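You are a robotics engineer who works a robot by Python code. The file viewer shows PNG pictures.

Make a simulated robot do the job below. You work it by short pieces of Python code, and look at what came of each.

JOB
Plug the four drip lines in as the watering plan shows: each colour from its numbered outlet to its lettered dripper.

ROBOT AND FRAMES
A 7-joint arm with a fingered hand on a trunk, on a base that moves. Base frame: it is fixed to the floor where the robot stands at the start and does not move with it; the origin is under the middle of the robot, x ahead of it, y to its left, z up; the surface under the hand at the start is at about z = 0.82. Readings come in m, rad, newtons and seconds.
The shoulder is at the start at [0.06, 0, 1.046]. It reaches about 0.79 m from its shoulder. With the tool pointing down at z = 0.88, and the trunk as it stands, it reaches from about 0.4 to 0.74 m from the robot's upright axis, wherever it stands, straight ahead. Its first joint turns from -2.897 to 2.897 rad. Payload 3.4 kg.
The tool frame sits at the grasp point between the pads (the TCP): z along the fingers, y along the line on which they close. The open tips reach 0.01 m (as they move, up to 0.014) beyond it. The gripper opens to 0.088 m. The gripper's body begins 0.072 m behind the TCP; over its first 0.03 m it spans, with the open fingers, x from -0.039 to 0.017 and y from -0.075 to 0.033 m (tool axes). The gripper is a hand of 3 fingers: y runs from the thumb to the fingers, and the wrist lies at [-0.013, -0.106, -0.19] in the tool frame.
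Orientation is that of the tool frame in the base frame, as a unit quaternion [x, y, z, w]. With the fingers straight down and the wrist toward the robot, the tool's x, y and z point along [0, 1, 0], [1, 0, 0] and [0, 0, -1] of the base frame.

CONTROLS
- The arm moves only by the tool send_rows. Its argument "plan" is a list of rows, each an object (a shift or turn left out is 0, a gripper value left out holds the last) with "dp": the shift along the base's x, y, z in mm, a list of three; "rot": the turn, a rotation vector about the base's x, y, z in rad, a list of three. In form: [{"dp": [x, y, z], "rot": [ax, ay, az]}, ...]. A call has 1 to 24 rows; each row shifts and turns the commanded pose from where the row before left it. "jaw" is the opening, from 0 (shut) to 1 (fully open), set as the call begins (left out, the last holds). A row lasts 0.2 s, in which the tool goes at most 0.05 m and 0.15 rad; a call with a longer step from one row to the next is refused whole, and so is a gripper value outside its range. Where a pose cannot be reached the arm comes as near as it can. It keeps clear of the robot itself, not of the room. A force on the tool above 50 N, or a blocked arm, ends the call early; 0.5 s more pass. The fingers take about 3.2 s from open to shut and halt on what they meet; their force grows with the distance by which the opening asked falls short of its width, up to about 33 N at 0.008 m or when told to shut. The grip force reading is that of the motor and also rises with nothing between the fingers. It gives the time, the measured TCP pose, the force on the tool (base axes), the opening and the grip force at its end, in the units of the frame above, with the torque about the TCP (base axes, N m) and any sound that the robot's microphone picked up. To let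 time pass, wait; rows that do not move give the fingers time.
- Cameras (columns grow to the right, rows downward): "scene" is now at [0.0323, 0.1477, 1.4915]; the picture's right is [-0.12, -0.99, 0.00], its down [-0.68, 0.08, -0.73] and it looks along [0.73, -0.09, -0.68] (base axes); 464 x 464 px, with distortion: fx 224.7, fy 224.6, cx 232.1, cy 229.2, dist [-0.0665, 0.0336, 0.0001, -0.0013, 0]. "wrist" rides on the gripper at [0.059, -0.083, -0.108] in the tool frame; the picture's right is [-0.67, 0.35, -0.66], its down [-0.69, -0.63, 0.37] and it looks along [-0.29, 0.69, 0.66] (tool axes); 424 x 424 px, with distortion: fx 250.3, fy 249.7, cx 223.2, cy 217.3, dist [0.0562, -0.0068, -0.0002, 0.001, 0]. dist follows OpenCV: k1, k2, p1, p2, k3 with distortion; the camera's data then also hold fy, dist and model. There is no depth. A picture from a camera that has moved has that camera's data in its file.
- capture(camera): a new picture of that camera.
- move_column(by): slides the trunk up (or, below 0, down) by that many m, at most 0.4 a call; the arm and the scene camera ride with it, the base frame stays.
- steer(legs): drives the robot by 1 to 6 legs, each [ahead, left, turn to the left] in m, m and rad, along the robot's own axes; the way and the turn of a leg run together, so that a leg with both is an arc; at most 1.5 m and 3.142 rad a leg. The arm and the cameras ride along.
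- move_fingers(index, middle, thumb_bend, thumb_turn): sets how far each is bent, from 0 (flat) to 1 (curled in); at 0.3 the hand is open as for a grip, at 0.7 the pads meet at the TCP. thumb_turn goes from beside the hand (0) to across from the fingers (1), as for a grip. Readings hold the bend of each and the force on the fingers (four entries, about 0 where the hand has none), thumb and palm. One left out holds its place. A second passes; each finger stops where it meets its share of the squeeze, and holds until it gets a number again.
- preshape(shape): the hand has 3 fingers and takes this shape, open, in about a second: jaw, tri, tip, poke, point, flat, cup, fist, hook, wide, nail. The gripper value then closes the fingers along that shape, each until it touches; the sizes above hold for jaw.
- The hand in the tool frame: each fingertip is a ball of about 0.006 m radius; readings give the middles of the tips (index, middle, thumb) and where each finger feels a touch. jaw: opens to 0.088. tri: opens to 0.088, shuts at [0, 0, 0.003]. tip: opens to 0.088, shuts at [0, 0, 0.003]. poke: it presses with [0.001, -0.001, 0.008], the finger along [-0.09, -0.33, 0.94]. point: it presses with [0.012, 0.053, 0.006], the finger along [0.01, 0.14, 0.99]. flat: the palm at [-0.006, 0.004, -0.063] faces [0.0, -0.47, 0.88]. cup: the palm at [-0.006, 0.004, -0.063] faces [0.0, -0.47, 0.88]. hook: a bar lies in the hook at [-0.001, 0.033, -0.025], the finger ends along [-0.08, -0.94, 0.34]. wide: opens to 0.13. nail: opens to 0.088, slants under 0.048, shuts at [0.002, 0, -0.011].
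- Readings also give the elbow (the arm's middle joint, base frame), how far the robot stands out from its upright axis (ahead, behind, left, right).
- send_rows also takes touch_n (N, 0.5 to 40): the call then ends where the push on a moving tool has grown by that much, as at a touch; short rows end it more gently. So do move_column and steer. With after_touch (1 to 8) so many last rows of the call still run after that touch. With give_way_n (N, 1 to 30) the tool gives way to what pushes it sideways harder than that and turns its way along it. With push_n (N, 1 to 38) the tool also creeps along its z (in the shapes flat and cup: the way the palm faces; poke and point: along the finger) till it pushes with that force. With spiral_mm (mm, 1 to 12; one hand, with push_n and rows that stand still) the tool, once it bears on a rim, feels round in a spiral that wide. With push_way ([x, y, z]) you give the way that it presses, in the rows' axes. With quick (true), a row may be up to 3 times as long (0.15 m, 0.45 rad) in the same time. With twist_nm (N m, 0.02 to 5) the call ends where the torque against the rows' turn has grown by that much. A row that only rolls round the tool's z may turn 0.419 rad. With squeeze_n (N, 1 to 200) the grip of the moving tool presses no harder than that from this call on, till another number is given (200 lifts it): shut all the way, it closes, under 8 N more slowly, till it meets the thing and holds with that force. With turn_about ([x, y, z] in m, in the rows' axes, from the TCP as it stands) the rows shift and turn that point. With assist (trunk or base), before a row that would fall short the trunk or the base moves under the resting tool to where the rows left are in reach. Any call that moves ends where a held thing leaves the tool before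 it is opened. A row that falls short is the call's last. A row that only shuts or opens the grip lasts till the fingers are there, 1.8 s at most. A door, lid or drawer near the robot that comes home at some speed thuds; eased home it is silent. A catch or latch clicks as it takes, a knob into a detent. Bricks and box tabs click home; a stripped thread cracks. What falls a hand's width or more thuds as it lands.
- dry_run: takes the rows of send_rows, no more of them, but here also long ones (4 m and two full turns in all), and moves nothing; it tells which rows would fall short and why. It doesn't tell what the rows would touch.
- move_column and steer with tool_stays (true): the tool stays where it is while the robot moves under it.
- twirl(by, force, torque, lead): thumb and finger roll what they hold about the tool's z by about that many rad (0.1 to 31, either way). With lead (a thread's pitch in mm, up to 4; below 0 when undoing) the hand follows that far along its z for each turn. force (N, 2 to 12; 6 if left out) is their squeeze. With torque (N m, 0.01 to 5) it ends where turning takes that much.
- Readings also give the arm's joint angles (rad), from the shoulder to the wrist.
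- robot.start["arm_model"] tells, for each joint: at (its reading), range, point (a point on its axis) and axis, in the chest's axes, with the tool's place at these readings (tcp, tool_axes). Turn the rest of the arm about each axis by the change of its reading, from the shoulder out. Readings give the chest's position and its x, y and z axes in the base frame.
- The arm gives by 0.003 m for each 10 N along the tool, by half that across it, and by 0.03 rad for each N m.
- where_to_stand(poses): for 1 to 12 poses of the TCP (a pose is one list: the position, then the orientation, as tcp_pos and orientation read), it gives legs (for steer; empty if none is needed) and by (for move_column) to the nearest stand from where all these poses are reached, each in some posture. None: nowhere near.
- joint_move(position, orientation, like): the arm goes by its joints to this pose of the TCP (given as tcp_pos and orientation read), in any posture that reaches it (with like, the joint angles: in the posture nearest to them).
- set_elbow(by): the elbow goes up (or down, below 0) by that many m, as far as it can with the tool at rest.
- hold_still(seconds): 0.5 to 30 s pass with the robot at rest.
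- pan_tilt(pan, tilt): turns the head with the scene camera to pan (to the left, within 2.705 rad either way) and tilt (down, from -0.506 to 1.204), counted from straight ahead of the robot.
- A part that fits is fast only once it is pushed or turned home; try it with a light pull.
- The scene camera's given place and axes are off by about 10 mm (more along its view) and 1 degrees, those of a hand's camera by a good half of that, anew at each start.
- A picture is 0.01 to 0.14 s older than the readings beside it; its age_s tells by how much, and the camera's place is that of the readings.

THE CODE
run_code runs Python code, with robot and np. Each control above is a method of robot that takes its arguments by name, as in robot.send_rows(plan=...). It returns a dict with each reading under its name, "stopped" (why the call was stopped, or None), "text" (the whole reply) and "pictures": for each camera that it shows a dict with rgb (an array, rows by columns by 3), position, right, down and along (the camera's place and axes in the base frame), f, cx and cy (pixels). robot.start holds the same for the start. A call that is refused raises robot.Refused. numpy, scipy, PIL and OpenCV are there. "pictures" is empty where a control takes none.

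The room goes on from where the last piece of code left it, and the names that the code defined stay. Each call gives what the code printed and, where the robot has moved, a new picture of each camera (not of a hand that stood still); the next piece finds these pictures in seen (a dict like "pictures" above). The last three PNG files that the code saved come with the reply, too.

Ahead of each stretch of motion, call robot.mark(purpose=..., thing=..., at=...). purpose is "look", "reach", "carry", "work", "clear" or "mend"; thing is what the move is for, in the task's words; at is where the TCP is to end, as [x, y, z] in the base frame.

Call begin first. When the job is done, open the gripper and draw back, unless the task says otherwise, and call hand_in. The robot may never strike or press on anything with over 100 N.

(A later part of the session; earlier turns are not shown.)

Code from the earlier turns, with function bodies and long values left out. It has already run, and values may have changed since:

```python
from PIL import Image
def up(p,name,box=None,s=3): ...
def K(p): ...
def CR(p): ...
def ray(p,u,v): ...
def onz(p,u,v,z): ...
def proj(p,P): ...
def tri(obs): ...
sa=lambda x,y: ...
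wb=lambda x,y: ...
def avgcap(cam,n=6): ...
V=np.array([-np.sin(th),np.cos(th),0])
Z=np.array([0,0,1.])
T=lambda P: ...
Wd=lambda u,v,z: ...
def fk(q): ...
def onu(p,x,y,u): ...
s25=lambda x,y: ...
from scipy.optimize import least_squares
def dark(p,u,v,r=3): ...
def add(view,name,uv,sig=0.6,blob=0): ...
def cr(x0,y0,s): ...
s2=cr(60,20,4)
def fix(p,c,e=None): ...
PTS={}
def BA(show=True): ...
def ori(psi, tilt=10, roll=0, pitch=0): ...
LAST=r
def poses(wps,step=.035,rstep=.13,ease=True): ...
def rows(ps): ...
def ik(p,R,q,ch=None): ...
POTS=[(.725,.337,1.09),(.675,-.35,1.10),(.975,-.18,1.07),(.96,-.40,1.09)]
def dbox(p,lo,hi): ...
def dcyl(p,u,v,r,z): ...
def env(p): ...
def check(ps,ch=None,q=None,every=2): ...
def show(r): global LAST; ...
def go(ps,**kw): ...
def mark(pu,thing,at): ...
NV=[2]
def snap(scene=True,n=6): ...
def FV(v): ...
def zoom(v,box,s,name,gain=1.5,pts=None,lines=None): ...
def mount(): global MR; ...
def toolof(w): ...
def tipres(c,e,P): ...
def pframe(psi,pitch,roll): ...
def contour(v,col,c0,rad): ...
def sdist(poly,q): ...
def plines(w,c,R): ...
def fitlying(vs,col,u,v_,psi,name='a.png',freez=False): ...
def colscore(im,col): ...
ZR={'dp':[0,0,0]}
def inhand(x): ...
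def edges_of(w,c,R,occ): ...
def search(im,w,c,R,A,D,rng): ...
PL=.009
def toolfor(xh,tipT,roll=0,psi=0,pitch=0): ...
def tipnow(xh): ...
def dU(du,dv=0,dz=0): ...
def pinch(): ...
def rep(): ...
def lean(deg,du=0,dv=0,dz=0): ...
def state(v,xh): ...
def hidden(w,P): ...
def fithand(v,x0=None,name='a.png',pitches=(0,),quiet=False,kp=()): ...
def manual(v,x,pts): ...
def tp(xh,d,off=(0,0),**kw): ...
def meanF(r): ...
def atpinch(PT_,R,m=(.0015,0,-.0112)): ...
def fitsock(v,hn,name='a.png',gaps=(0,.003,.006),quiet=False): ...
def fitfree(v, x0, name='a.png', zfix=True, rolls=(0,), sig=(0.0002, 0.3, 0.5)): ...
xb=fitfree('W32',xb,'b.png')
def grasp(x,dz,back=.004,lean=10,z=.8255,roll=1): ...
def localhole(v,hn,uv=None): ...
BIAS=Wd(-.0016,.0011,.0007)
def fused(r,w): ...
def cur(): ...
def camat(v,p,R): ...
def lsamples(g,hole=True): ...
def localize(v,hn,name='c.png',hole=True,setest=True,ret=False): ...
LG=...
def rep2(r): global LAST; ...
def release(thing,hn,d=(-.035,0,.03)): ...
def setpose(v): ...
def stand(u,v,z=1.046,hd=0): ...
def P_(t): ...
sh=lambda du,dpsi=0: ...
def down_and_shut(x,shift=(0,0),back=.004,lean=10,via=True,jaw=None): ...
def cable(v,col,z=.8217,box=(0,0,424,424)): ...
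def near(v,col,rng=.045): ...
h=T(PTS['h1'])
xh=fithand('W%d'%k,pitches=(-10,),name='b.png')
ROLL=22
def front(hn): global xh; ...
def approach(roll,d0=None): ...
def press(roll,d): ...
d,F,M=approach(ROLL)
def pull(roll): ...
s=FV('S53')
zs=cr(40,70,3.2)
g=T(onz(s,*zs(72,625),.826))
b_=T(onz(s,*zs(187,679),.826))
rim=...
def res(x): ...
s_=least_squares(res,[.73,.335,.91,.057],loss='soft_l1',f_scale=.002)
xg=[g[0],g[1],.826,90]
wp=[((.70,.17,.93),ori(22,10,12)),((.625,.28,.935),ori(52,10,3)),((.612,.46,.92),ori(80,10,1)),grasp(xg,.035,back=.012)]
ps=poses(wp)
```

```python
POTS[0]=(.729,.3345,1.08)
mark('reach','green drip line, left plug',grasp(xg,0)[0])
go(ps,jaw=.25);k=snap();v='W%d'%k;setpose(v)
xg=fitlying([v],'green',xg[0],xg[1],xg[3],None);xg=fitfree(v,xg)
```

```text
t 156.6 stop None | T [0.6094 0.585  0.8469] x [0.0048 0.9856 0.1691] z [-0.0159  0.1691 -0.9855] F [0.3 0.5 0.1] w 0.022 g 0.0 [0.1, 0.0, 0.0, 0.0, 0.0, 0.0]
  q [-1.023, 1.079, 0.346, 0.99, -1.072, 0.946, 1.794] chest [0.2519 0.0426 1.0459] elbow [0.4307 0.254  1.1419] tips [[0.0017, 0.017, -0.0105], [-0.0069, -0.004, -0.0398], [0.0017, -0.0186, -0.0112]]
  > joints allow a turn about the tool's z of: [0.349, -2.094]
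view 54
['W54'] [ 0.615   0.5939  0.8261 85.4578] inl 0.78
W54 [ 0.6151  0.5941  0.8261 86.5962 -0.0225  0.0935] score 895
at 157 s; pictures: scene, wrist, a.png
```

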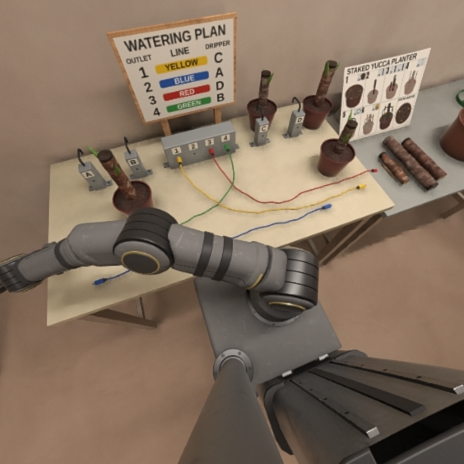

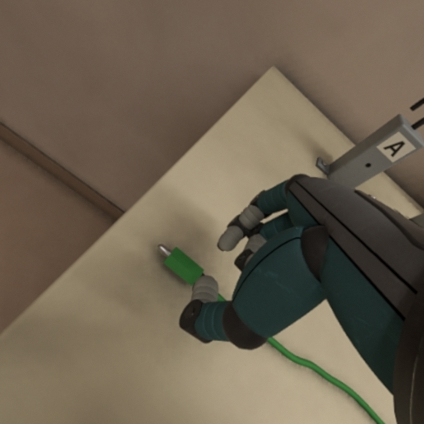

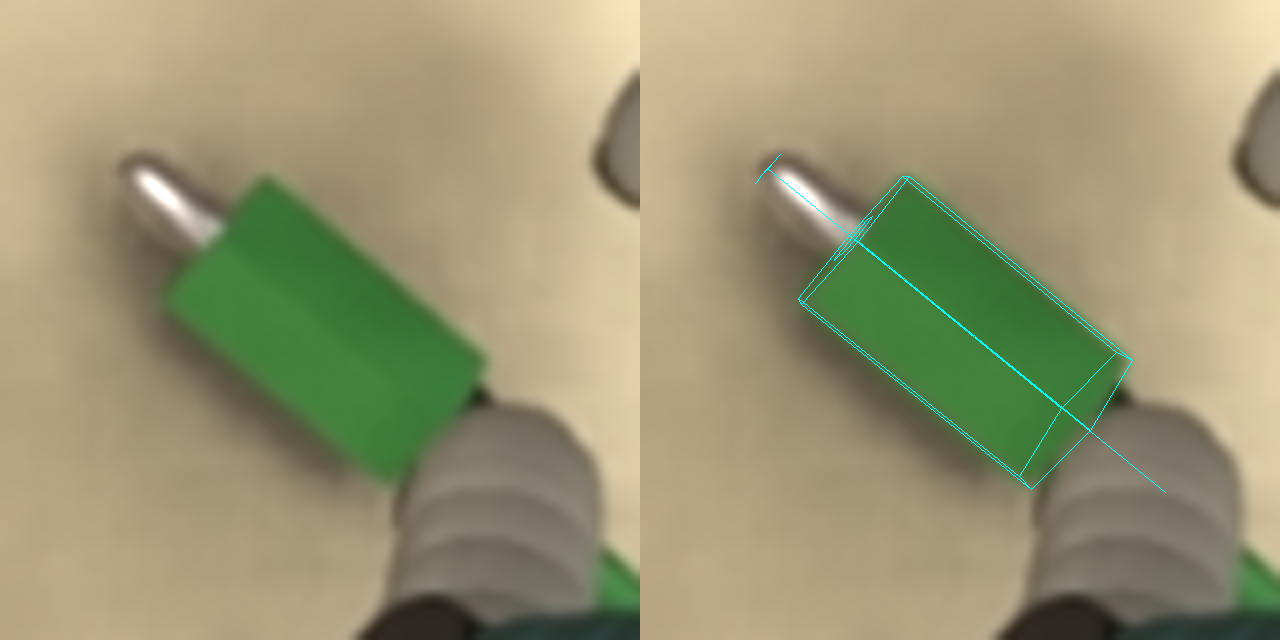

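```python
def down_and_shut(x,shift=(0,0),back=.004,lean=10,via=True,jaw=None):
    x=np.array(x,float);x[:2]+=shift
    t=grasp(x,.0012,back,lean);t0=grasp(x,.012,back,lean)
    go(poses([t0,t] if via else [t],step=.012),**({'jaw':jaw} if jaw else {}));ok=False
    for i in range(3):
        r=robot.send_rows(plan=[ZR]*3,push_n=3)
        if r['finger forces'][0]+r['finger forces'][4]>1.0:ok=True;break
        if meanF(r)[2]>2.2:break
    show(r);z=T(cur()[0]+pinch())[2];print('pinch z',z,ok)
    if ok and z<.828:
        r=show(robot.send_rows(plan=[ZR]*2,push_n=3,jaw=0,squeeze_n=5));print(T(cur()[0]+pinch()))
    k=snap(False);setpose('W%d'%k);return k
k=down_and_shut(xg);v='W%d'%k;xh=fithand(v,pitches=(-10,))
```

```text
t 157.8 stop None | T [0.614  0.5897 0.817 ] x [0.0633 0.9827 0.1738] z [-0.0019  0.1742 -0.9847] F [ 0.3 -0.  -0.6] w 0.022 g 0.0 [0.1, 0.0, 0.1, 0.1, 0.0, 0.0]
  q [-1.059, 1.197, 0.316, 0.866, -1.07, 0.967, 1.838] chest [0.2519 0.0426 1.0459] elbow [0.4278 0.2688 1.1117] tips [[0.0017, 0.017, -0.0105], [-0.0069, -0.004, -0.0398], [0.0017, -0.0186, -0.0112]]
  > joints allow a turn about the tool's z of: [0.175, -1.047]
t 158.6 stop None | T [0.6148 0.592  0.8159] x [0.0632 0.9825 0.1751] z [-0.0004  0.1755 -0.9845] F [-0.1  0.2  0.4] w 0.022 g 0.1 [0.5, 0.0, 0.0, 0.0, 1.3, 0.0]
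  q [-1.061, 1.206, 0.316, 0.853, -1.07, 0.965, 1.836] chest [0.2519 0.0426 1.0459] elbow [0.4298 0.2678 1.1097] tips [[0.0017, 0.017, -0.0105], [-0.0069, -0.004, -0.0398], [0.0017, -0.0186, -0.0112]]
  > mean force: [0.37, -0.17, 0.39]
  > touch: [[-0.003, 0.0141, -0.0058], -, [-0.0014, -0.0131, -0.0051]]
  > joints allow a turn about the tool's z of: [0.175, -1.047]
pinch z 0.826103753920018 True
t 160.0 stop None | T [0.6147 0.5907 0.8149] x [0.0632 0.9825 0.1751] z [-0.0004  0.1755 -0.9845] F [-0.3 -0.3  3.4] w 0.0118 g 4.8 [2.9, 0.0, 0.1, 0.0, 5.4, 0.0]
  q [-1.061, 1.208, 0.314, 0.855, -1.07, 0.963, 1.838] chest [0.2518 0.0424 1.0459] elbow [0.4267 0.2691 1.1064] tips [[0.0028, 0.0095, -0.0103], [-0.0076, -0.004, -0.0456], [0.0019, -0.0126, -0.012]]
  > mean force: [0.09, 0.07, 2.47]
  > touch: [[0.0031, 0.0067, -0.0122], -, [-0.0001, -0.0073, -0.0094]]
  > joints allow a turn about the tool's z of: [0.175, -1.047]
[0.6148 0.5895 0.8256]
view 55
W55 inhand [  0.0069  -0.0013  -0.012    0.4906 -11.234   -5.261 ] sd [0.0002 0.0002 0.0003 0.6974 1.057  1.5747] score 873 mid [ 0.0024 -0.0014 -0.0112] yaw0 2.3
at 160 s; pictures: scene, wrist, a.png
```

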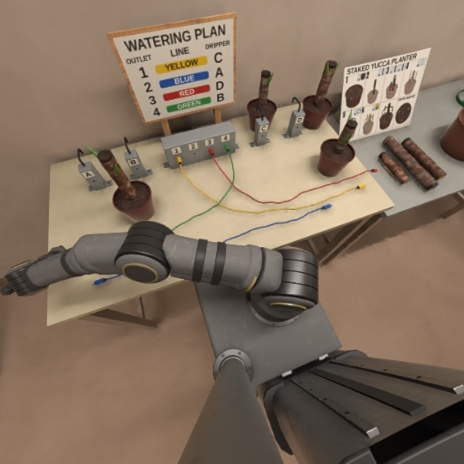

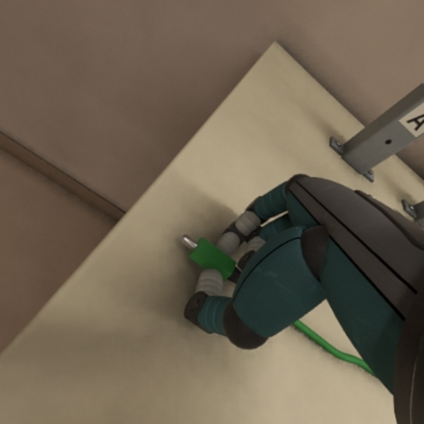

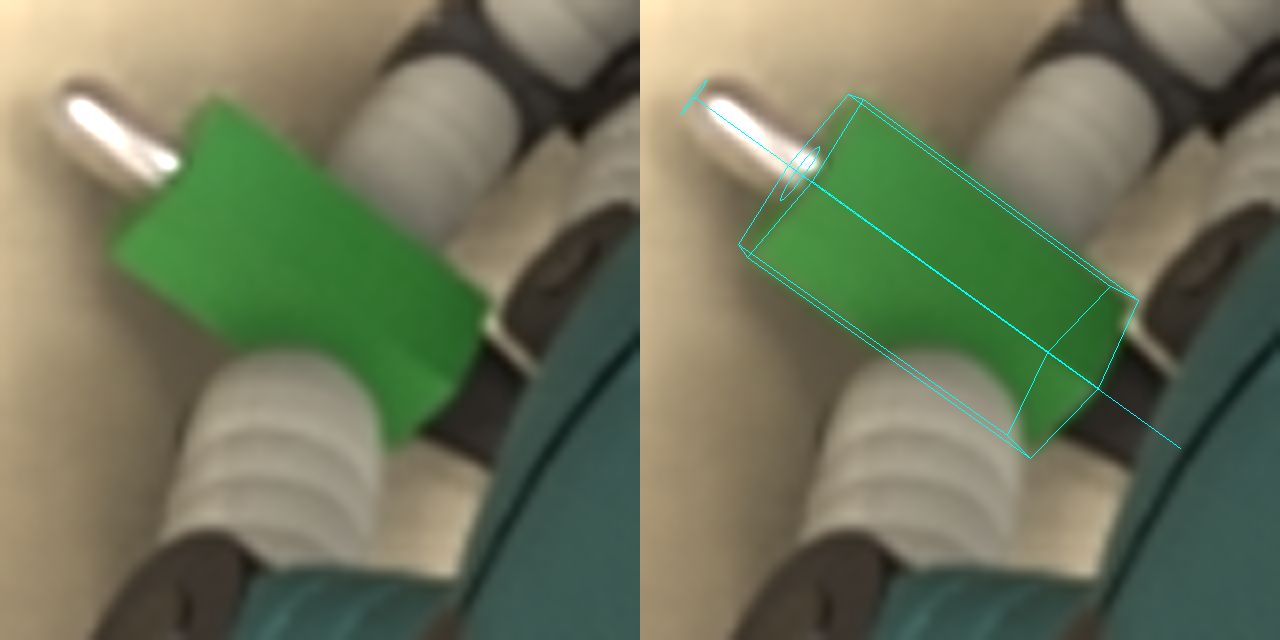

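```python
h=T(PTS['B']);ROLL=52
mark('carry','green drip line, plug to dripper B',tuple(h+[-.03,0,-.011]))
r=show(robot.send_rows(plan=[ZR,ZR]+[{'dp':[0,0,8]}]*2,jaw=0,squeeze_n=14))
k=snap(False);xh=fithand('W%d'%k,pitches=(-10,),name='b.png')
LF2=T(tri([(FV('S0'),*cr(95,170,10)(390,288)),(FV('S2'),*s2(632,438)),(FV('S53'),*zs(244,303))])[0]);print(LF2)
env0=env
def env(p):
    return min(env0(p),(np.linalg.norm(p-LF2)-.008,'leaf2'))
wp=[((.613,.575,.87),ori(84,10,1,3)),((.608,.47,.965),ori(72,10,1,13)),((.61,.33,.995),ori(56,10,6,14)),((.655,.205,.98),ori(33,10,20,10)),((.74,.19,.935),ori(15,10,38,4)),((.797,.24,.885),ori(6,10,ROLL))]
ps=poses(wp,step=.028,rstep=.12);q=check(ps);print(len(ps),robot.dry_run(plan=rows(ps[1::2]))['text'])
check(poses([wp[-1],toolfor(xh,h+[-.016,-.04,.006],ROLL),toolfor(xh,h+[-.010,0,0],ROLL),toolfor(xh,h+[.013,0,0],ROLL)],step=.015)[-10:],q=q,every=1)
print(proj(camat('W55',*P_(wp[-1])),[PTS['B'],PTS['B']+Z*.047+V*.015,PTS['h1']]))
```

```text
t 161.5 stop None | T [0.6138 0.5924 0.8285] x [0.0607 0.9824 0.1767] z [-0.0047  0.1773 -0.9842] F [-1.1 -0.1 -1.1] w 0.0088 g 5.5 [5.3, 0.0, 0.0, 0.0, 5.2, 0.0]
  q [-1.058, 1.176, 0.321, 0.866, -1.058, 0.983, 1.822] chest [0.2519 0.0426 1.0459] elbow [0.4237 0.2678 1.1159] tips [[0.0023, 0.0087, -0.0112], [-0.0064, -0.002, -0.0495], [0.0019, -0.0126, -0.0111]]
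  > touch: [[0.003, 0.0059, -0.0115], -, [0.0025, -0.0081, -0.0102]]
  > joints allow a turn about the tool's z of: [0.175, -1.047]
view 56
W56 inhand [  0.0069  -0.0015  -0.0114   0.4867  -9.234  -13.1826] sd [0.0002 0.0003 0.0004 0.9261 1.0902 1.0523] score 871 mid [ 0.0021 -0.0018 -0.0112] yaw0 1.1
[0.7007 0.3145 1.0623]
0 [0.615 0.587 0.841] [-1.04  1.12  0.32  0.94 -1.06  0.97  1.85] err 0.000 clr 0.174 ('palm', 'pot0')
2 [0.612 0.562 0.891] [-1.    0.89  0.32  1.2  -1.05  0.94  1.99] err 0.000 clr 0.159 ('fing', 'pot0')
4 [0.609 0.524 0.931] [-0.96  0.66  0.31  1.45 -1.04  0.9   2.12] err 0.000 clr 0.132 ('fing', 'pot0')
6 [0.608 0.477 0.962] [-0.91  0.44  0.29  1.69 -1.04  0.85  2.24] err 0.000 clr 0.112 ('fing', 'pot0')
8 [0.608 0.424 0.98 ] [-0.85  0.27  0.29  1.87 -0.96  0.83  2.27] err 0.000 clr 0.087 ('fing', 'cane0')
10 [0.609 0.37  0.992] [-0.78  0.1   0.27  2.03 -0.87  0.81  2.25] err 0.000 clr 0.068 ('fing', 'cane0')
12 [0.611 0.314 0.995] [-0.72 -0.05  0.22  2.16 -0.76  0.78  2.2 ] err 0.000 clr 0.065 ('fing', 'leaf2')
14 [0.623 0.26  0.991] [-0.65 -0.13  0.12  2.24 -0.61  0.75  2.07] err 0.000 clr 0.089 ('fing', 'leaf2')
16 [0.648 0.211 0.983] [-0.58 -0.12 -0.01  2.23 -0.47  0.74  1.93] err 0.000 clr 0.082 ('cam', 'leaf2')
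18 [0.689 0.195 0.964] [-0.51  0.06 -0.12  2.07 -0.21  0.74  1.77] err 0.000 clr 0.078 ('cam', 'leaf2')
20 [0.737 0.19  0.937] [-0.4   0.3  -0.15  1.85  0.06  0.78  1.63] err 0.000 clr 0.097 ('thumb', 'pot0')
22 [0.776 0.211 0.906] [-0.31  0.52 -0.1   1.65  0.27  0.81  1.58] err 0.000 clr 0.074 ('thumb', 'pot0')
24 [0.797 0.24  0.885] [-0.29  0.66 -0.06  1.51  0.37  0.82  1.61] err 0.000 clr 0.053 ('thumb', 'pot0')
25 every row is in reach
fingertips at the last pose, as now bent (base frame): [[0.76, 0.314, 0.894], [0.748, 0.29, 0.925], [0.755, 0.328, 0.911]]
0 [0.793 0.24  0.885] [-0.3   0.65 -0.06  1.54  0.35  0.8   1.59] err 0.000 clr 0.050 ('thumb', 'pot0')
1 [0.806 0.244 0.882] [-0.3   0.7  -0.07  1.46  0.37  0.83  1.64] err 0.000 clr 0.051 ('fing', 'man')
2 [0.816 0.254 0.877] [-0.32  0.75 -0.07  1.4   0.36  0.84  1.69] err 0.000 clr 0.043 ('fing', 'man')
3 [0.823 0.266 0.871] [-0.35  0.8  -0.08  1.34  0.36  0.85  1.74] err 0.000 clr 0.038 ('palm', 'man')
4 [0.829 0.279 0.866] [-0.37  0.84 -0.09  1.28  0.36  0.86  1.79] err 0.000 clr 0.036 ('palm', 'man')
5 [0.832 0.293 0.863] [-0.4   0.87 -0.09  1.23  0.36  0.87  1.83] err 0.000 clr 0.030 ('palm', 'pot0')
6 [0.833 0.308 0.861] [-0.43  0.9  -0.1   1.18  0.35  0.88  1.87] err 0.000 clr 0.020 ('cam', 'B')
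7 [0.837 0.321 0.86 ] [-0.45  0.94 -0.1   1.11  0.34  0.9   1.9 ] err 0.000 clr 0.012 ('cam', 'B')
8 [0.852 0.321 0.86 ] [-0.43  1.01 -0.11  0.99  0.34  0.95  1.91] err 0.000 clr 0.010 ('fing', 'B')
9 [0.859 0.321 0.86 ] [-0.42  1.05 -0.11  0.92  0.34  0.98  1.91] err 0.000 clr 0.004 ('fing', 'B')
[[ 41.7277 259.2115]
 [-53.078  321.26  ]
 [210.4289  81.9818]]
at 162 s; pictures: scene, wrist, b.png
```

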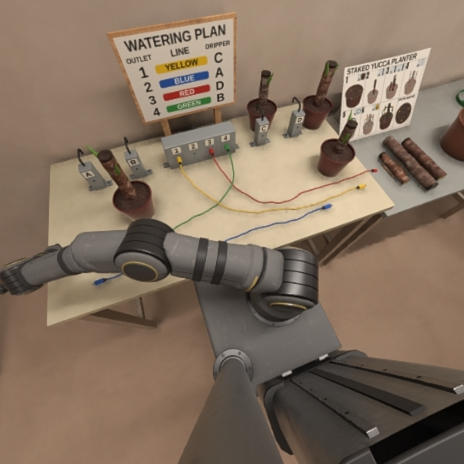

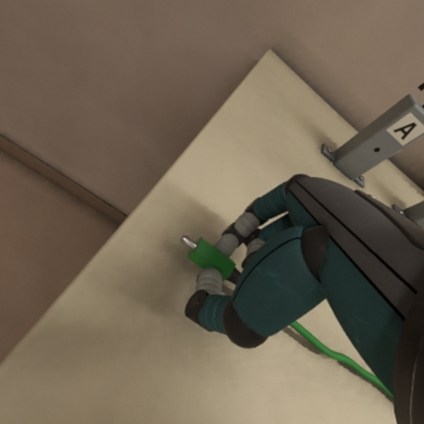

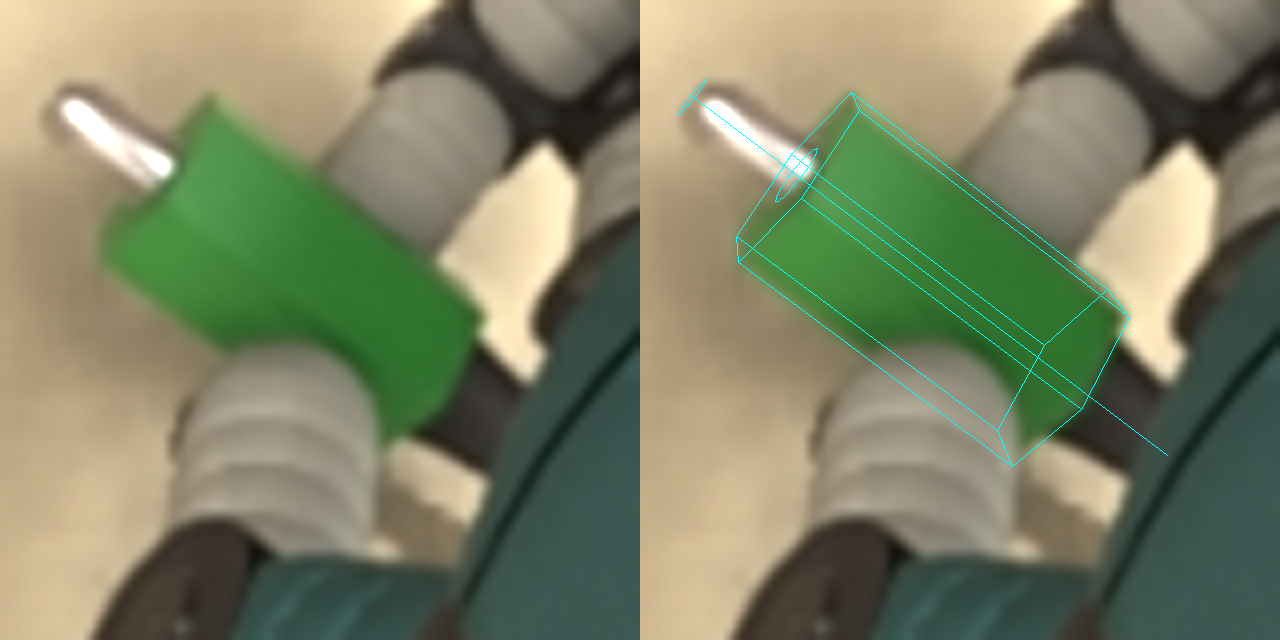

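```python
wp=wp[:4]+[((.725,.20,.955),ori(22,10,38,6)),((.778,.245,.925),ori(14,10,ROLL,3))]
ps=poses(wp,step=.028,rstep=.12);q=check(ps,every=4);print(len(ps))
pr=proj(camat('W55',*P_(wp[-1])),[PTS['B'],PTS['B']+Z*.047+V*.015,PTS['h1']]);print(pr)
if pr[:,0].min()>3:
    go(ps);v=front('B')
```

```text
0 [0.615 0.587 0.841] [-1.04  1.12  0.32  0.94 -1.06  0.97  1.85] err 0.000 clr 0.174 ('palm', 'pot0')
4 [0.609 0.525 0.93 ] [-0.96  0.67  0.31  1.45 -1.04  0.9   2.12] err 0.000 clr 0.133 ('fing', 'pot0')
8 [0.608 0.427 0.979] [-0.85  0.27  0.29  1.87 -0.96  0.83  2.27] err 0.000 clr 0.088 ('fing', 'cane0')
12 [0.611 0.318 0.995] [-0.72 -0.04  0.22  2.16 -0.77  0.79  2.21] err 0.000 clr 0.064 ('fing', 'leaf2')
16 [0.643 0.214 0.984] [-0.58 -0.14  0.    2.24 -0.49  0.73  1.95] err 0.000 clr 0.085 ('cam', 'leaf2')
20 [0.733 0.201 0.951] [-0.4   0.27 -0.16  1.85  0.16  0.8   1.47] err 0.000 clr 0.098 ('cam', 'cane0')
23 [0.778 0.245 0.925] [-0.33  0.54 -0.1   1.58  0.4   0.86  1.45] err 0.000 clr 0.060 ('thumb', 'pot0')
24
[[ 70.138  201.1811]
 [  3.2819 223.897 ]
 [223.894   79.4272]]
t 167.0 stop None | T [0.7774 0.2441 0.9273] x [0.9821 0.1012 0.1588] z [ 0.0128  0.8054 -0.5926] F [ 0.1 -0.5 -0.9] w 0.0066 g 6.3 [7.6, 0.0, 0.1, 0.0, 7.6, 0.0]
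  q [-0.318, 0.527, -0.086, 1.588, 0.394, 0.866, 1.461] chest [0.2532 0.0413 1.0456] elbow [0.4683 0.09   1.254 ] tips [[0.0039, 0.0087, -0.0097], [-0.0064, -0.002, -0.0495], [0.0026, -0.012, -0.0108]]
  > touch: [[0.0032, 0.0053, -0.0103], -, [0.0029, -0.0081, -0.0101]]
  > joints allow a turn about the tool's z of: [1.745, -0.698]
view 57
W57 B corr mm [ 0.6 -0.5 -0. ] rot [-0.0001 -0.0004 -0.    ] rms px 0.31 sd [0.17 0.35 0.49]
W57 inhand [  0.0071  -0.0011  -0.0109  -2.5427  -5.059  -16.0366] sd [0.0002 0.0003 0.0003 0.6461 0.7793 1.0398] score 996 mid [ 0.0032 -0.0015 -0.0103] yaw0 3.6
  tip-hole [-0.0659 -0.0736  0.0687] centre-hole [-0.0867 -0.0766  0.0672] yaw,pitch [8.4 4.1]
at 168 s; pictures: scene, wrist, c.png, a.png, b.png
```

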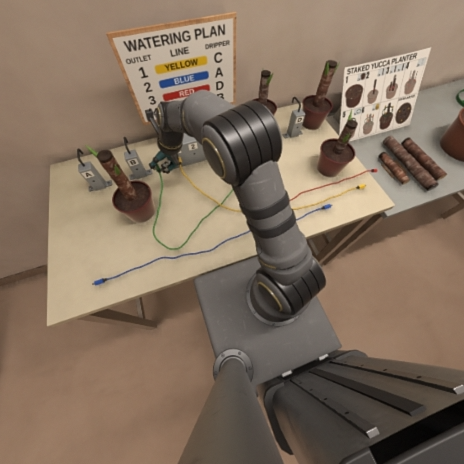

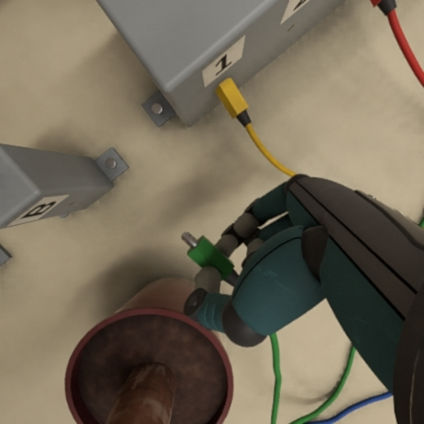

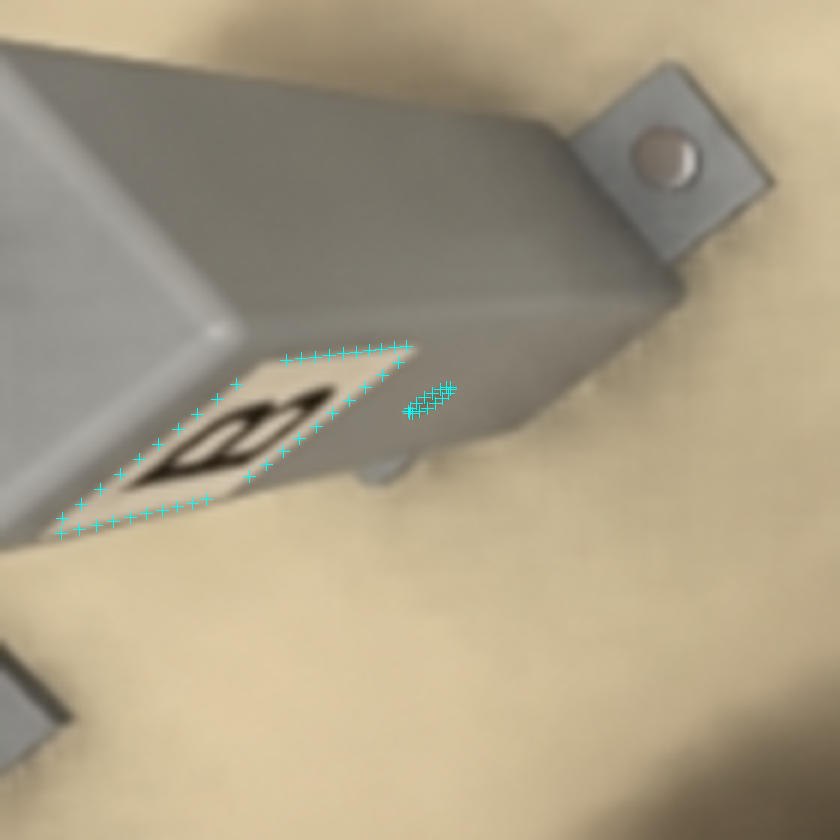

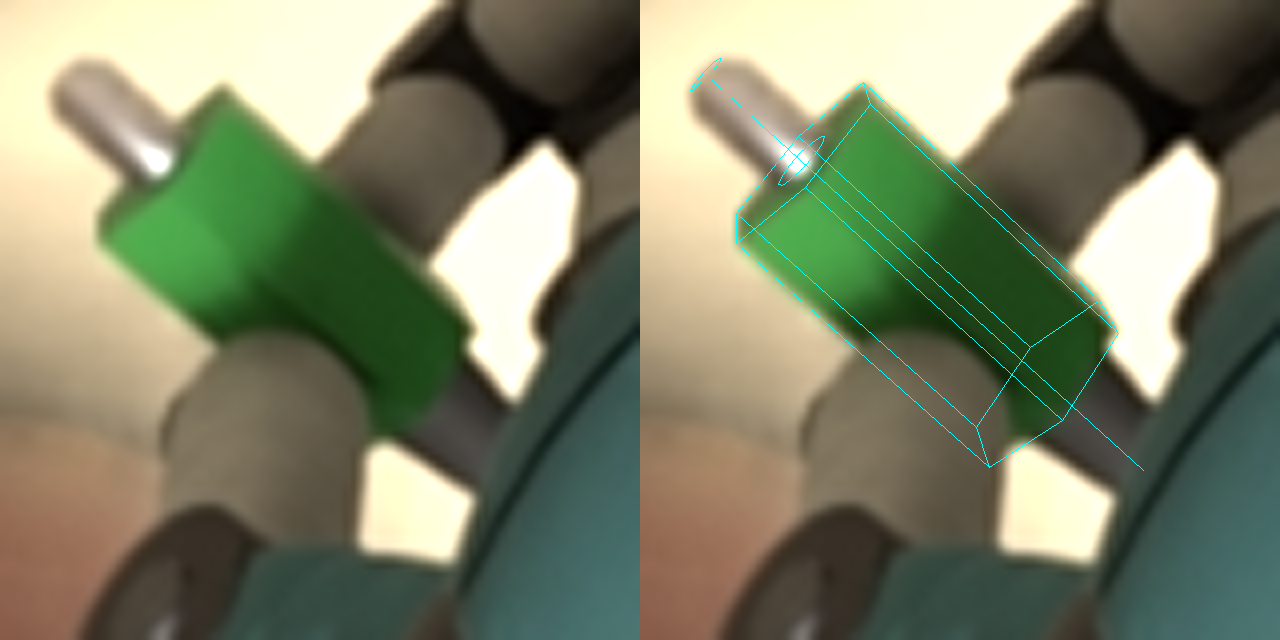

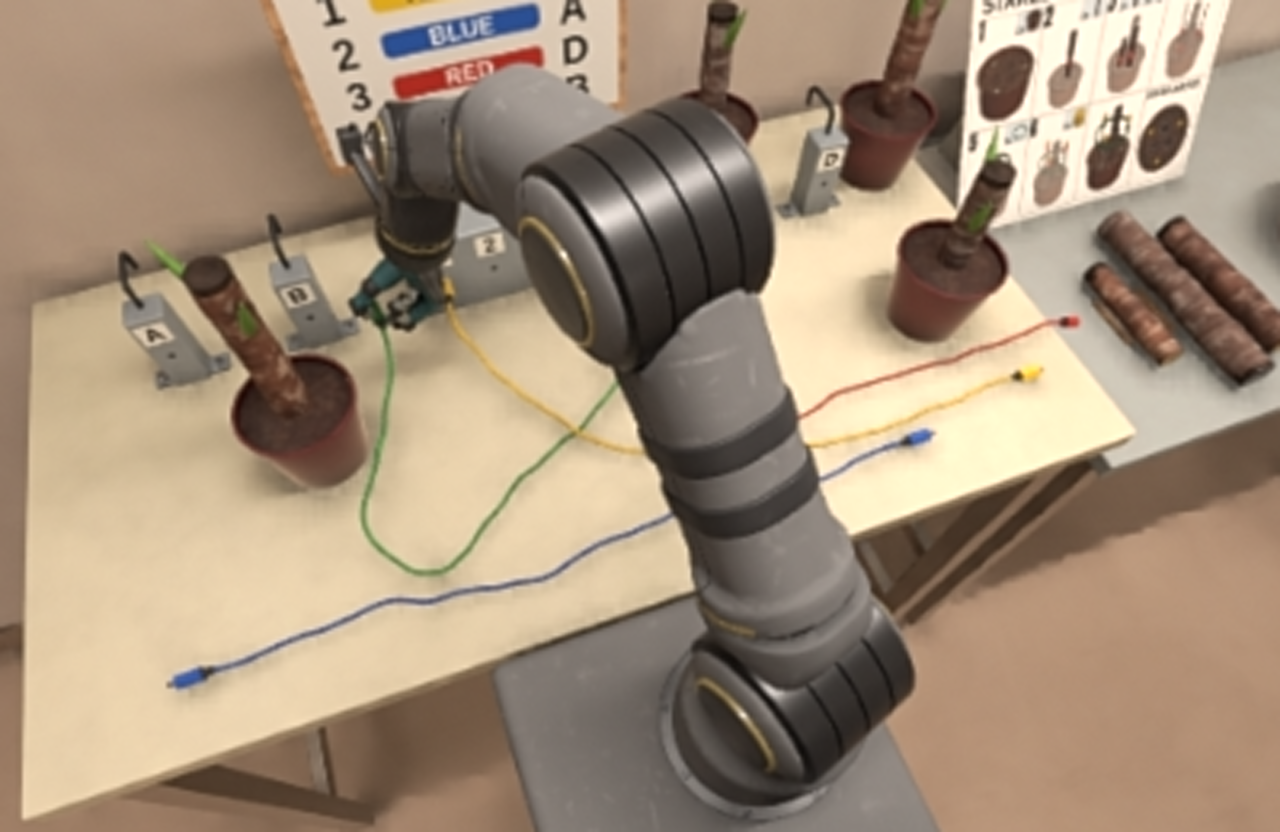

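```python
import inspect
print(cur())
print(h,xh,ROLL)
```

```text
(array([0.7423, 0.3388, 0.9271]), array([[ 0.9614,  0.2606, -0.0883],
       [ 0.2243, -0.5562,  0.8002],
       [ 0.1594, -0.7891, -0.5932]]))
[0.8722 0.3123 0.8683] [  0.0071  -0.0011  -0.0109  -2.5427  -5.059  -16.0366] 52
at 168 s; pictures: none, as the robot has not moved
```

```python
ps=poses([toolfor(xh,h+[-.016,-.04,.006],ROLL), toolfor(xh,h+[-.011,0,0],ROLL)],step=.015)
check(ps,every=1)
k=snap()
zoom('W%d'%k,(0,0,424,424),2.2,'a.png',1.3);zoom('S%d'%k,(0,0,464,464),2.2,'b.png',1.2)
```

```text
0 [0.784 0.244 0.921] [-0.31  0.56 -0.09  1.57  0.4   0.86  1.46] err 0.000 clr 0.061 ('thumb', 'pot0')
1 [0.793 0.246 0.91 ] [-0.32  0.61 -0.09  1.52  0.4   0.86  1.48] err 0.000 clr 0.056 ('thumb', 'pot0')
2 [0.802 0.249 0.899] [-0.32  0.66 -0.09  1.47  0.4   0.86  1.51] err 0.000 clr 0.051 ('fing', 'man')
3 [0.811 0.255 0.889] [-0.33  0.72 -0.1   1.41  0.4   0.87  1.55] err 0.000 clr 0.044 ('fing', 'man')
4 [0.819 0.262 0.879] [-0.35  0.78 -0.11  1.35  0.4   0.88  1.59] err 0.000 clr 0.039 ('fing', 'man')
5 [0.826 0.272 0.871] [-0.37  0.83 -0.12  1.28  0.4   0.89  1.65] err 0.000 clr 0.033 ('palm', 'man')
6 [0.83  0.284 0.865] [-0.4   0.88 -0.12  1.22  0.4   0.91  1.7 ] err 0.000 clr 0.033 ('palm', 'man')
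7 [0.833 0.299 0.862] [-0.42  0.91 -0.13  1.16  0.39  0.92  1.74] err 0.000 clr 0.022 ('cam', 'B')
8 [0.834 0.313 0.86 ] [-0.44  0.94 -0.13  1.11  0.39  0.93  1.77] err 0.000 clr 0.014 ('cam', 'B')
9 [0.834 0.32  0.86 ] [-0.45  0.96 -0.13  1.09  0.38  0.94  1.79] err 0.000 clr 0.012 ('cam', 'B')
view 58
at 168 s; pictures: a.png, b.png
```

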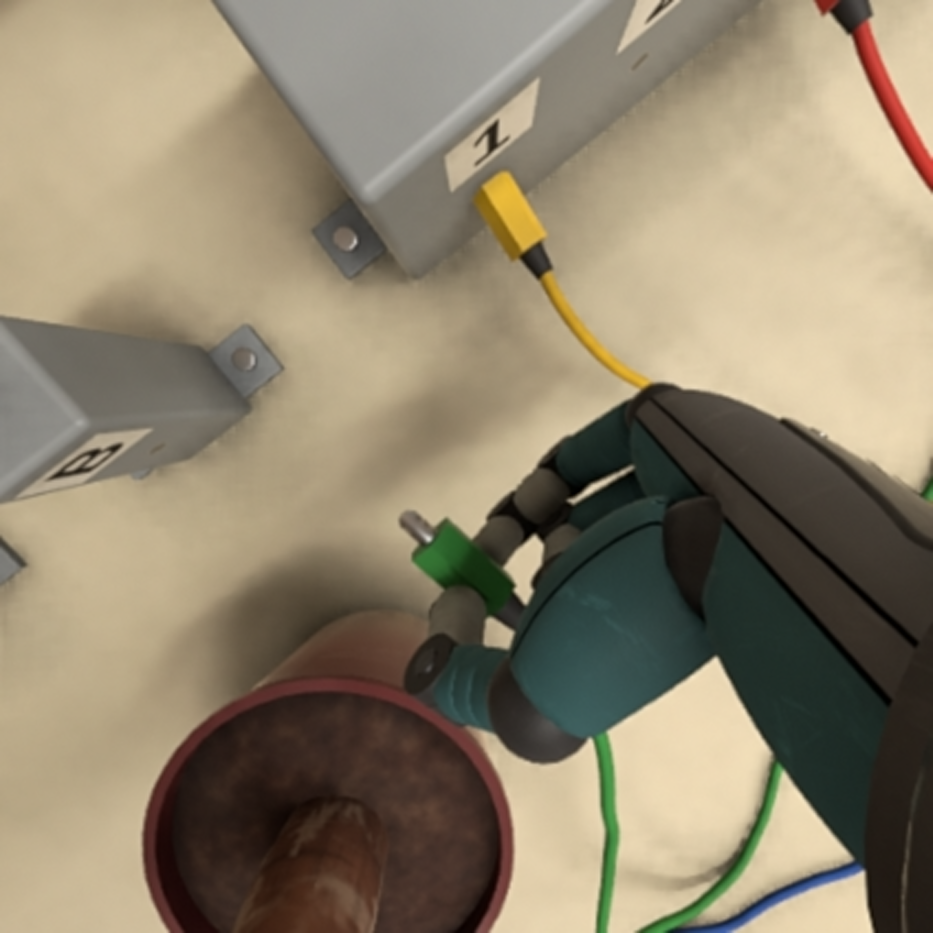

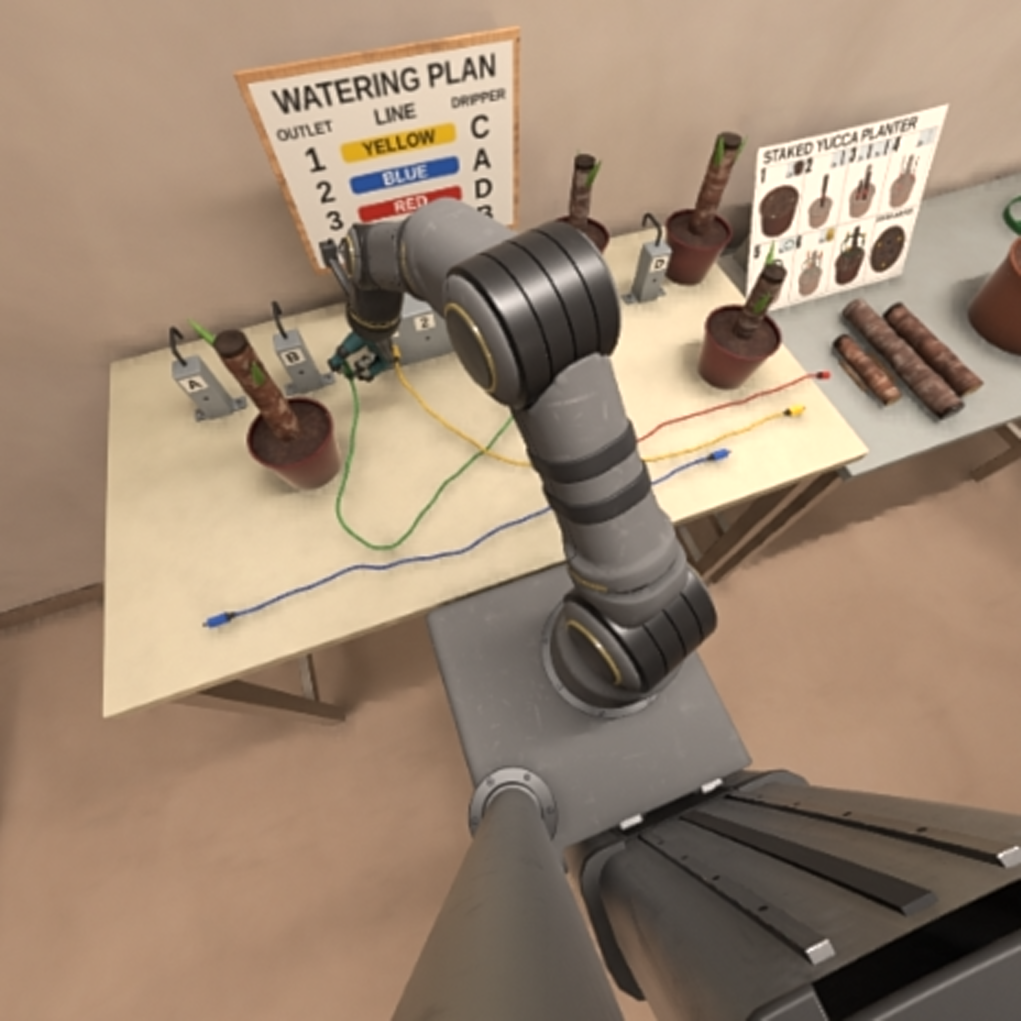

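```python
q=check(ps,every=99)
for d in (-.011,0,.009,.013):
    t=toolfor(xh,h+[d,0,0],ROLL);p=Wd(*t[0]);R=t[1]
    print(d,'cam',T(p+R@[.059,-.083,-.108]).round(3));check([(p,R)],q=q)
```

```text
0 [0.784 0.244 0.921] [-0.31  0.56 -0.09  1.57  0.4   0.86  1.46] err 0.000 clr 0.061 ('thumb', 'pot0')
8 [0.834 0.313 0.86 ] [-0.44  0.94 -0.13  1.11  0.39  0.93  1.77] err 0.000 clr 0.014 ('cam', 'B')
9 [0.834 0.32  0.86 ] [-0.45  0.96 -0.13  1.09  0.38  0.94  1.79] err 0.000 clr 0.012 ('cam', 'B')
-0.011 cam [0.88  0.284 0.997]
0 [0.834 0.32  0.86 ] [-0.45  0.96 -0.13  1.09  0.38  0.94  1.79] err 0.000 clr 0.012 ('cam', 'B')
0 cam [0.891 0.284 0.997]
0 [0.845 0.32  0.86 ] [-0.44  1.01 -0.13  1.    0.38  0.98  1.8 ] err 0.000 clr 0.012 ('cam', 'B')
0.009 cam [0.9   0.284 0.997]
0 [0.854 0.32  0.86 ] [-0.43  1.05 -0.14  0.91  0.38  1.02  1.8 ] err 0.000 clr 0.006 ('fing', 'B')
0.013 cam [0.904 0.284 0.997]
0 [0.858 0.32  0.86 ] [-0.43  1.08 -0.14  0.87  0.38  1.04  1.81] err 0.000 clr 0.002 ('fing', 'B')
at 168 s; pictures: none, as the robot has not moved
```

```python
t=toolfor(xh,h+[-.011,0,0],ROLL);mark('carry','green line plug to dripper B',t[0])
r=go(ps)
k=snap();v='W%d'%k;setpose(v);xh2=fithand(v,pitches=(-6,));state(v,xh2)
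zoom(v,(0,0,424,424),2.2,'b.png',1.3);zoom('S%d'%k,(60,90,260,270),5,'c.png',1.2)
```

```text
t 170.2 stop None | T [0.8327 0.3231 0.8603] x [ 0.9951 -0.0405  0.0904] z [ 0.0876  0.786  -0.6119] F [-0.5 -0.7  0.3] w 0.0071 g 6.1 [6.5, 0.0, 0.0, 0.1, 6.2, 0.0]
  q [-0.457, 0.956, -0.129, 1.087, 0.382, 0.939, 1.792] chest [0.2533 0.0416 1.0456] elbow [0.523  0.1393 1.1707] tips [[0.0027, 0.0091, -0.0105], [-0.0064, -0.002, -0.0495], [0.0017, -0.0114, -0.011]]
  > touch: [[0.0023, 0.0053, -0.0109], -, [0.0017, -0.008, -0.0095]]
  > joints allow a turn about the tool's z of: [0.524, -3.316]
view 59
W59 inhand [  0.0068  -0.0012  -0.0103   2.0156 -10.6437  41.7355] sd [0.0002 0.0002 0.0003 0.8503 1.0687 1.1927] score 965 mid [ 0.0022 -0.0009 -0.0107] yaw0 2.8
  tip-hole [-0.0116  0.005  -0.0012] centre-hole [-0.0324  0.0023 -0.0012] yaw,pitch [7.2 0.2]
at 172 s; pictures: scene, wrist, a.png, b.png, c.png
```

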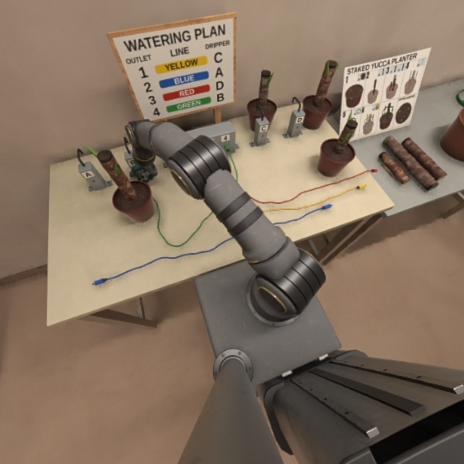

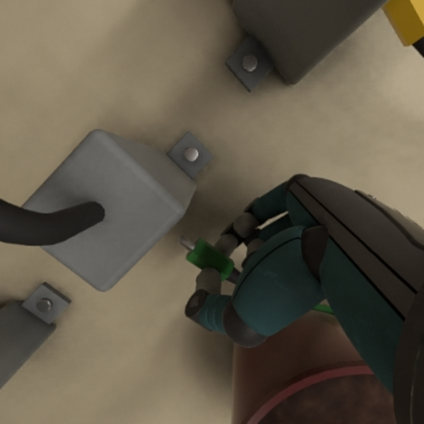

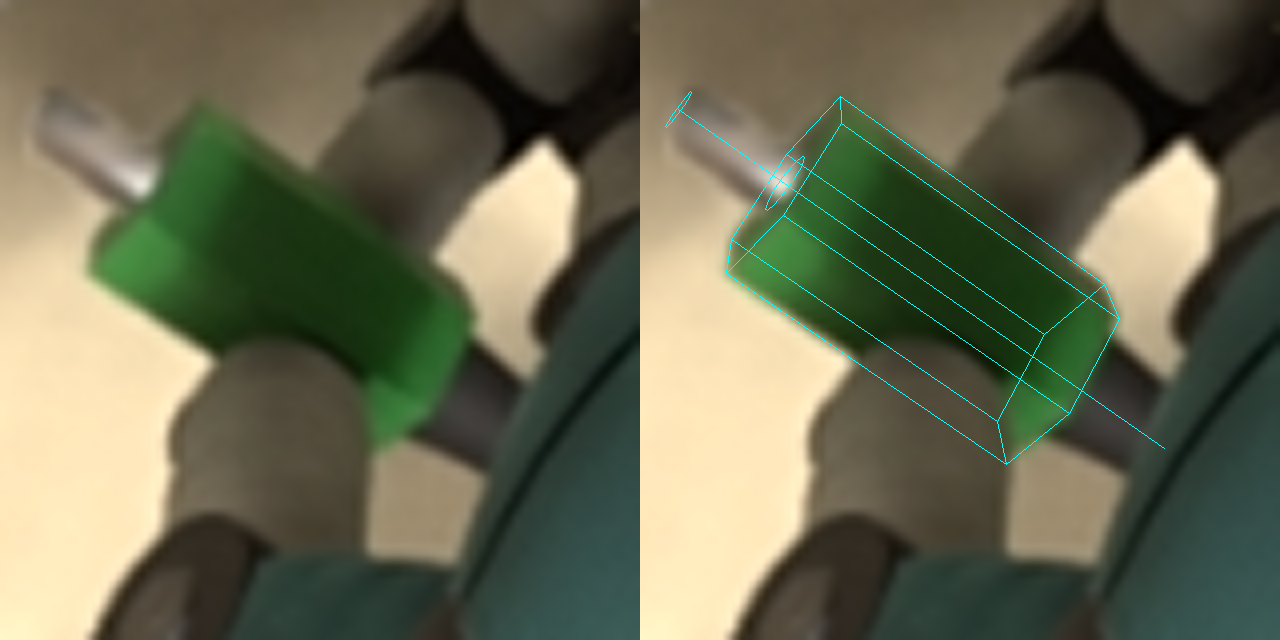

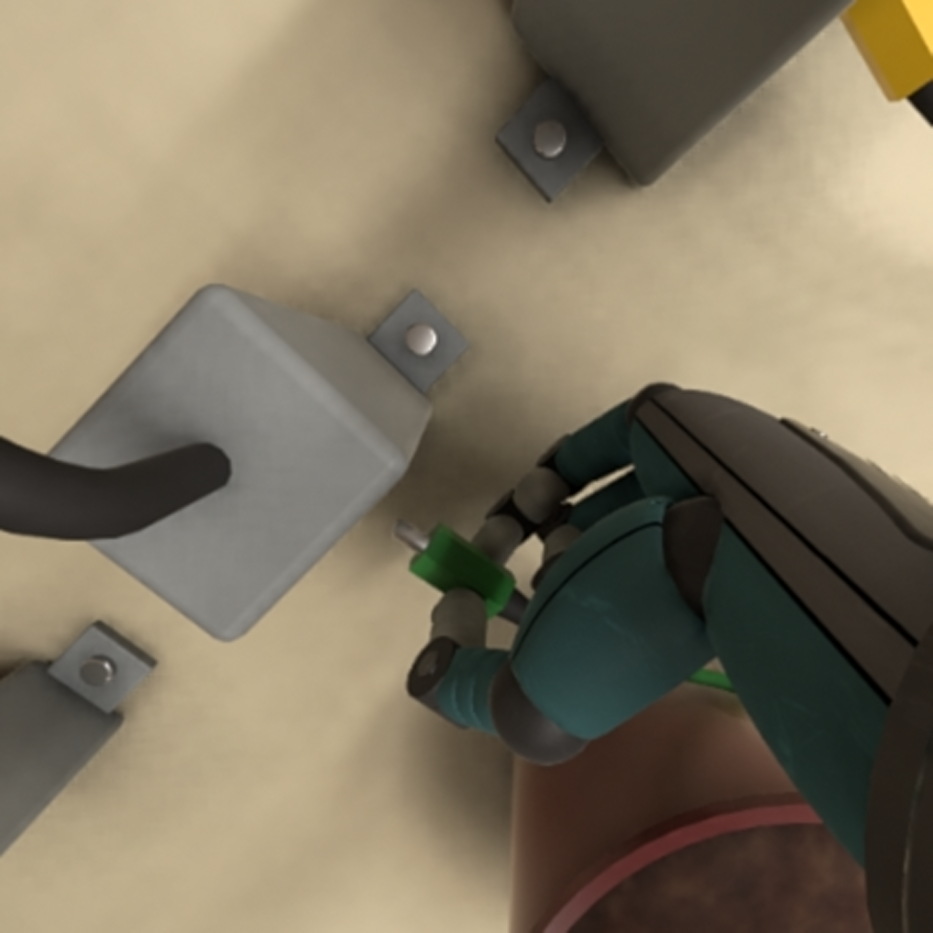

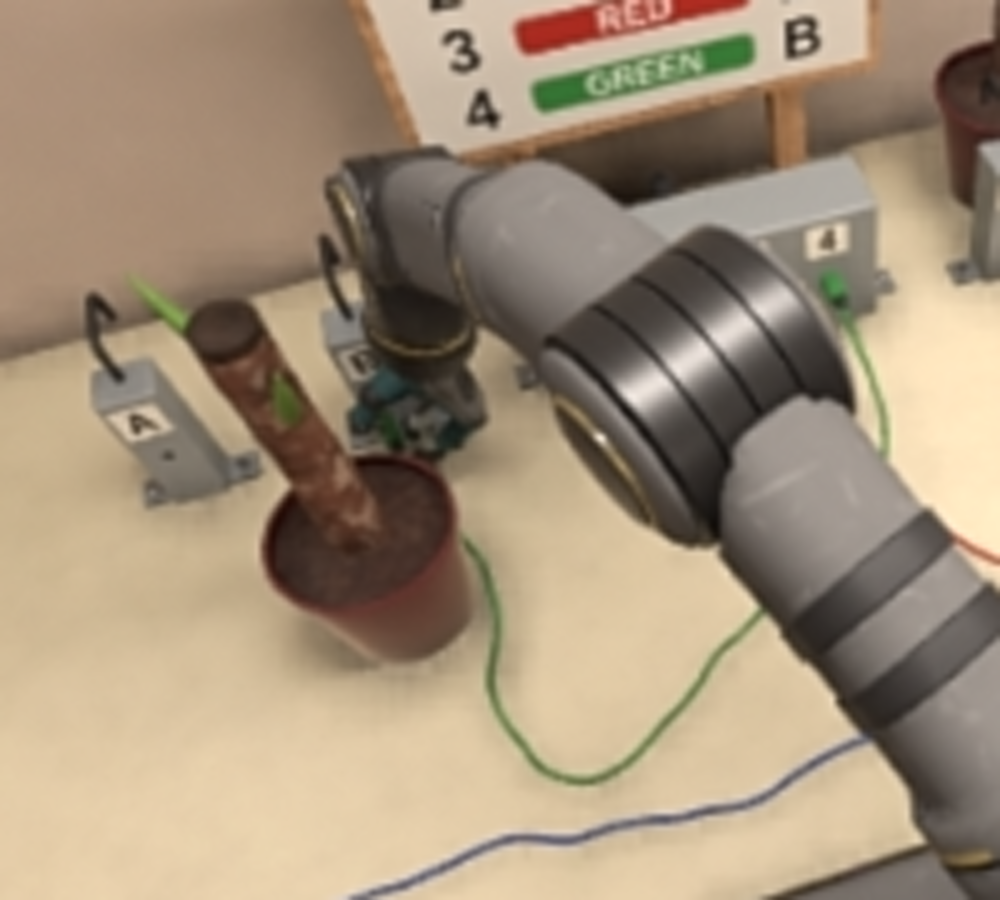

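```python
print(T(cur()[0]),t[0],BIAS)
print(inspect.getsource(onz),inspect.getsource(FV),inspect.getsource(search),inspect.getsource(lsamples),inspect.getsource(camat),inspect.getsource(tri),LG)
ims=[zoom('W59',(x-20,y-20,x+20,y+20),12,None,1.4) for x,y in [(191,154),(44,304),(249,62)]]
ims2=[zoom('W58',(x-20,y-20,x+20,y+20),12,None,1.4) for x,y in [(111,163),(20,256),(156,108)]]
Image.fromarray(np.vstack([np.hstack(ims),np.hstack(ims2)])).save('a.png')
w=FV('W59');H=T(PTS['B'])
zoom('W59',(10,110,240,330),5,'b.png',1.4,pts=proj(w,np.array([PTS['B']])))
```

```text
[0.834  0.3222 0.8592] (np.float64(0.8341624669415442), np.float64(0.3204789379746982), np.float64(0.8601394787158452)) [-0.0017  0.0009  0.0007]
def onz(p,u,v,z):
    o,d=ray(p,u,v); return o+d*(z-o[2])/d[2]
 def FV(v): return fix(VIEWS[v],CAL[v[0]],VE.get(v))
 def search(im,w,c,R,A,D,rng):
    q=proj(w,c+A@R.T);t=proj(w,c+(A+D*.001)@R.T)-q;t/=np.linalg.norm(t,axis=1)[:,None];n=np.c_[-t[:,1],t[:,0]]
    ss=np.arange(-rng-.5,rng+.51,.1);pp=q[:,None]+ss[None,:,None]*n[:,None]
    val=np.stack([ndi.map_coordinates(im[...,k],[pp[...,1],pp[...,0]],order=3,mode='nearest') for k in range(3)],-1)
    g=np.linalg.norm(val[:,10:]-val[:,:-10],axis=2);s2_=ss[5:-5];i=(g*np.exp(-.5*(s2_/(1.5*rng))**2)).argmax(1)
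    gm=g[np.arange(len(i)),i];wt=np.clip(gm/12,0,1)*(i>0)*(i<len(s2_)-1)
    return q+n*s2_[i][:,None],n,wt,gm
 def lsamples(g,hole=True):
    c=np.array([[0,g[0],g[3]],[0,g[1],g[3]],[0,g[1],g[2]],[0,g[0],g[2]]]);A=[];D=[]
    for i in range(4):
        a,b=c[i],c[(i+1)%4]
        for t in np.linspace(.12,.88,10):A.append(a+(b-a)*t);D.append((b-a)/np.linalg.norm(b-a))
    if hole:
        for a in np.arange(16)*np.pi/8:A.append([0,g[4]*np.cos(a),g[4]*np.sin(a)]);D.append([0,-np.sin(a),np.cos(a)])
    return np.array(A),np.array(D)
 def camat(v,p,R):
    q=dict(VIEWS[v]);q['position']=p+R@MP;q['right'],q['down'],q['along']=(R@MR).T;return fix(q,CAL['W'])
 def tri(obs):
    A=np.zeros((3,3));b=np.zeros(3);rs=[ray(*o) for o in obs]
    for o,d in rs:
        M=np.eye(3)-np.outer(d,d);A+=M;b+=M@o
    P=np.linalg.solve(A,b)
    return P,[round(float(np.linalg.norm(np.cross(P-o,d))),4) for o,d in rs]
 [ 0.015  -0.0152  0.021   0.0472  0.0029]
at 176 s; pictures: a.png, b.png
```

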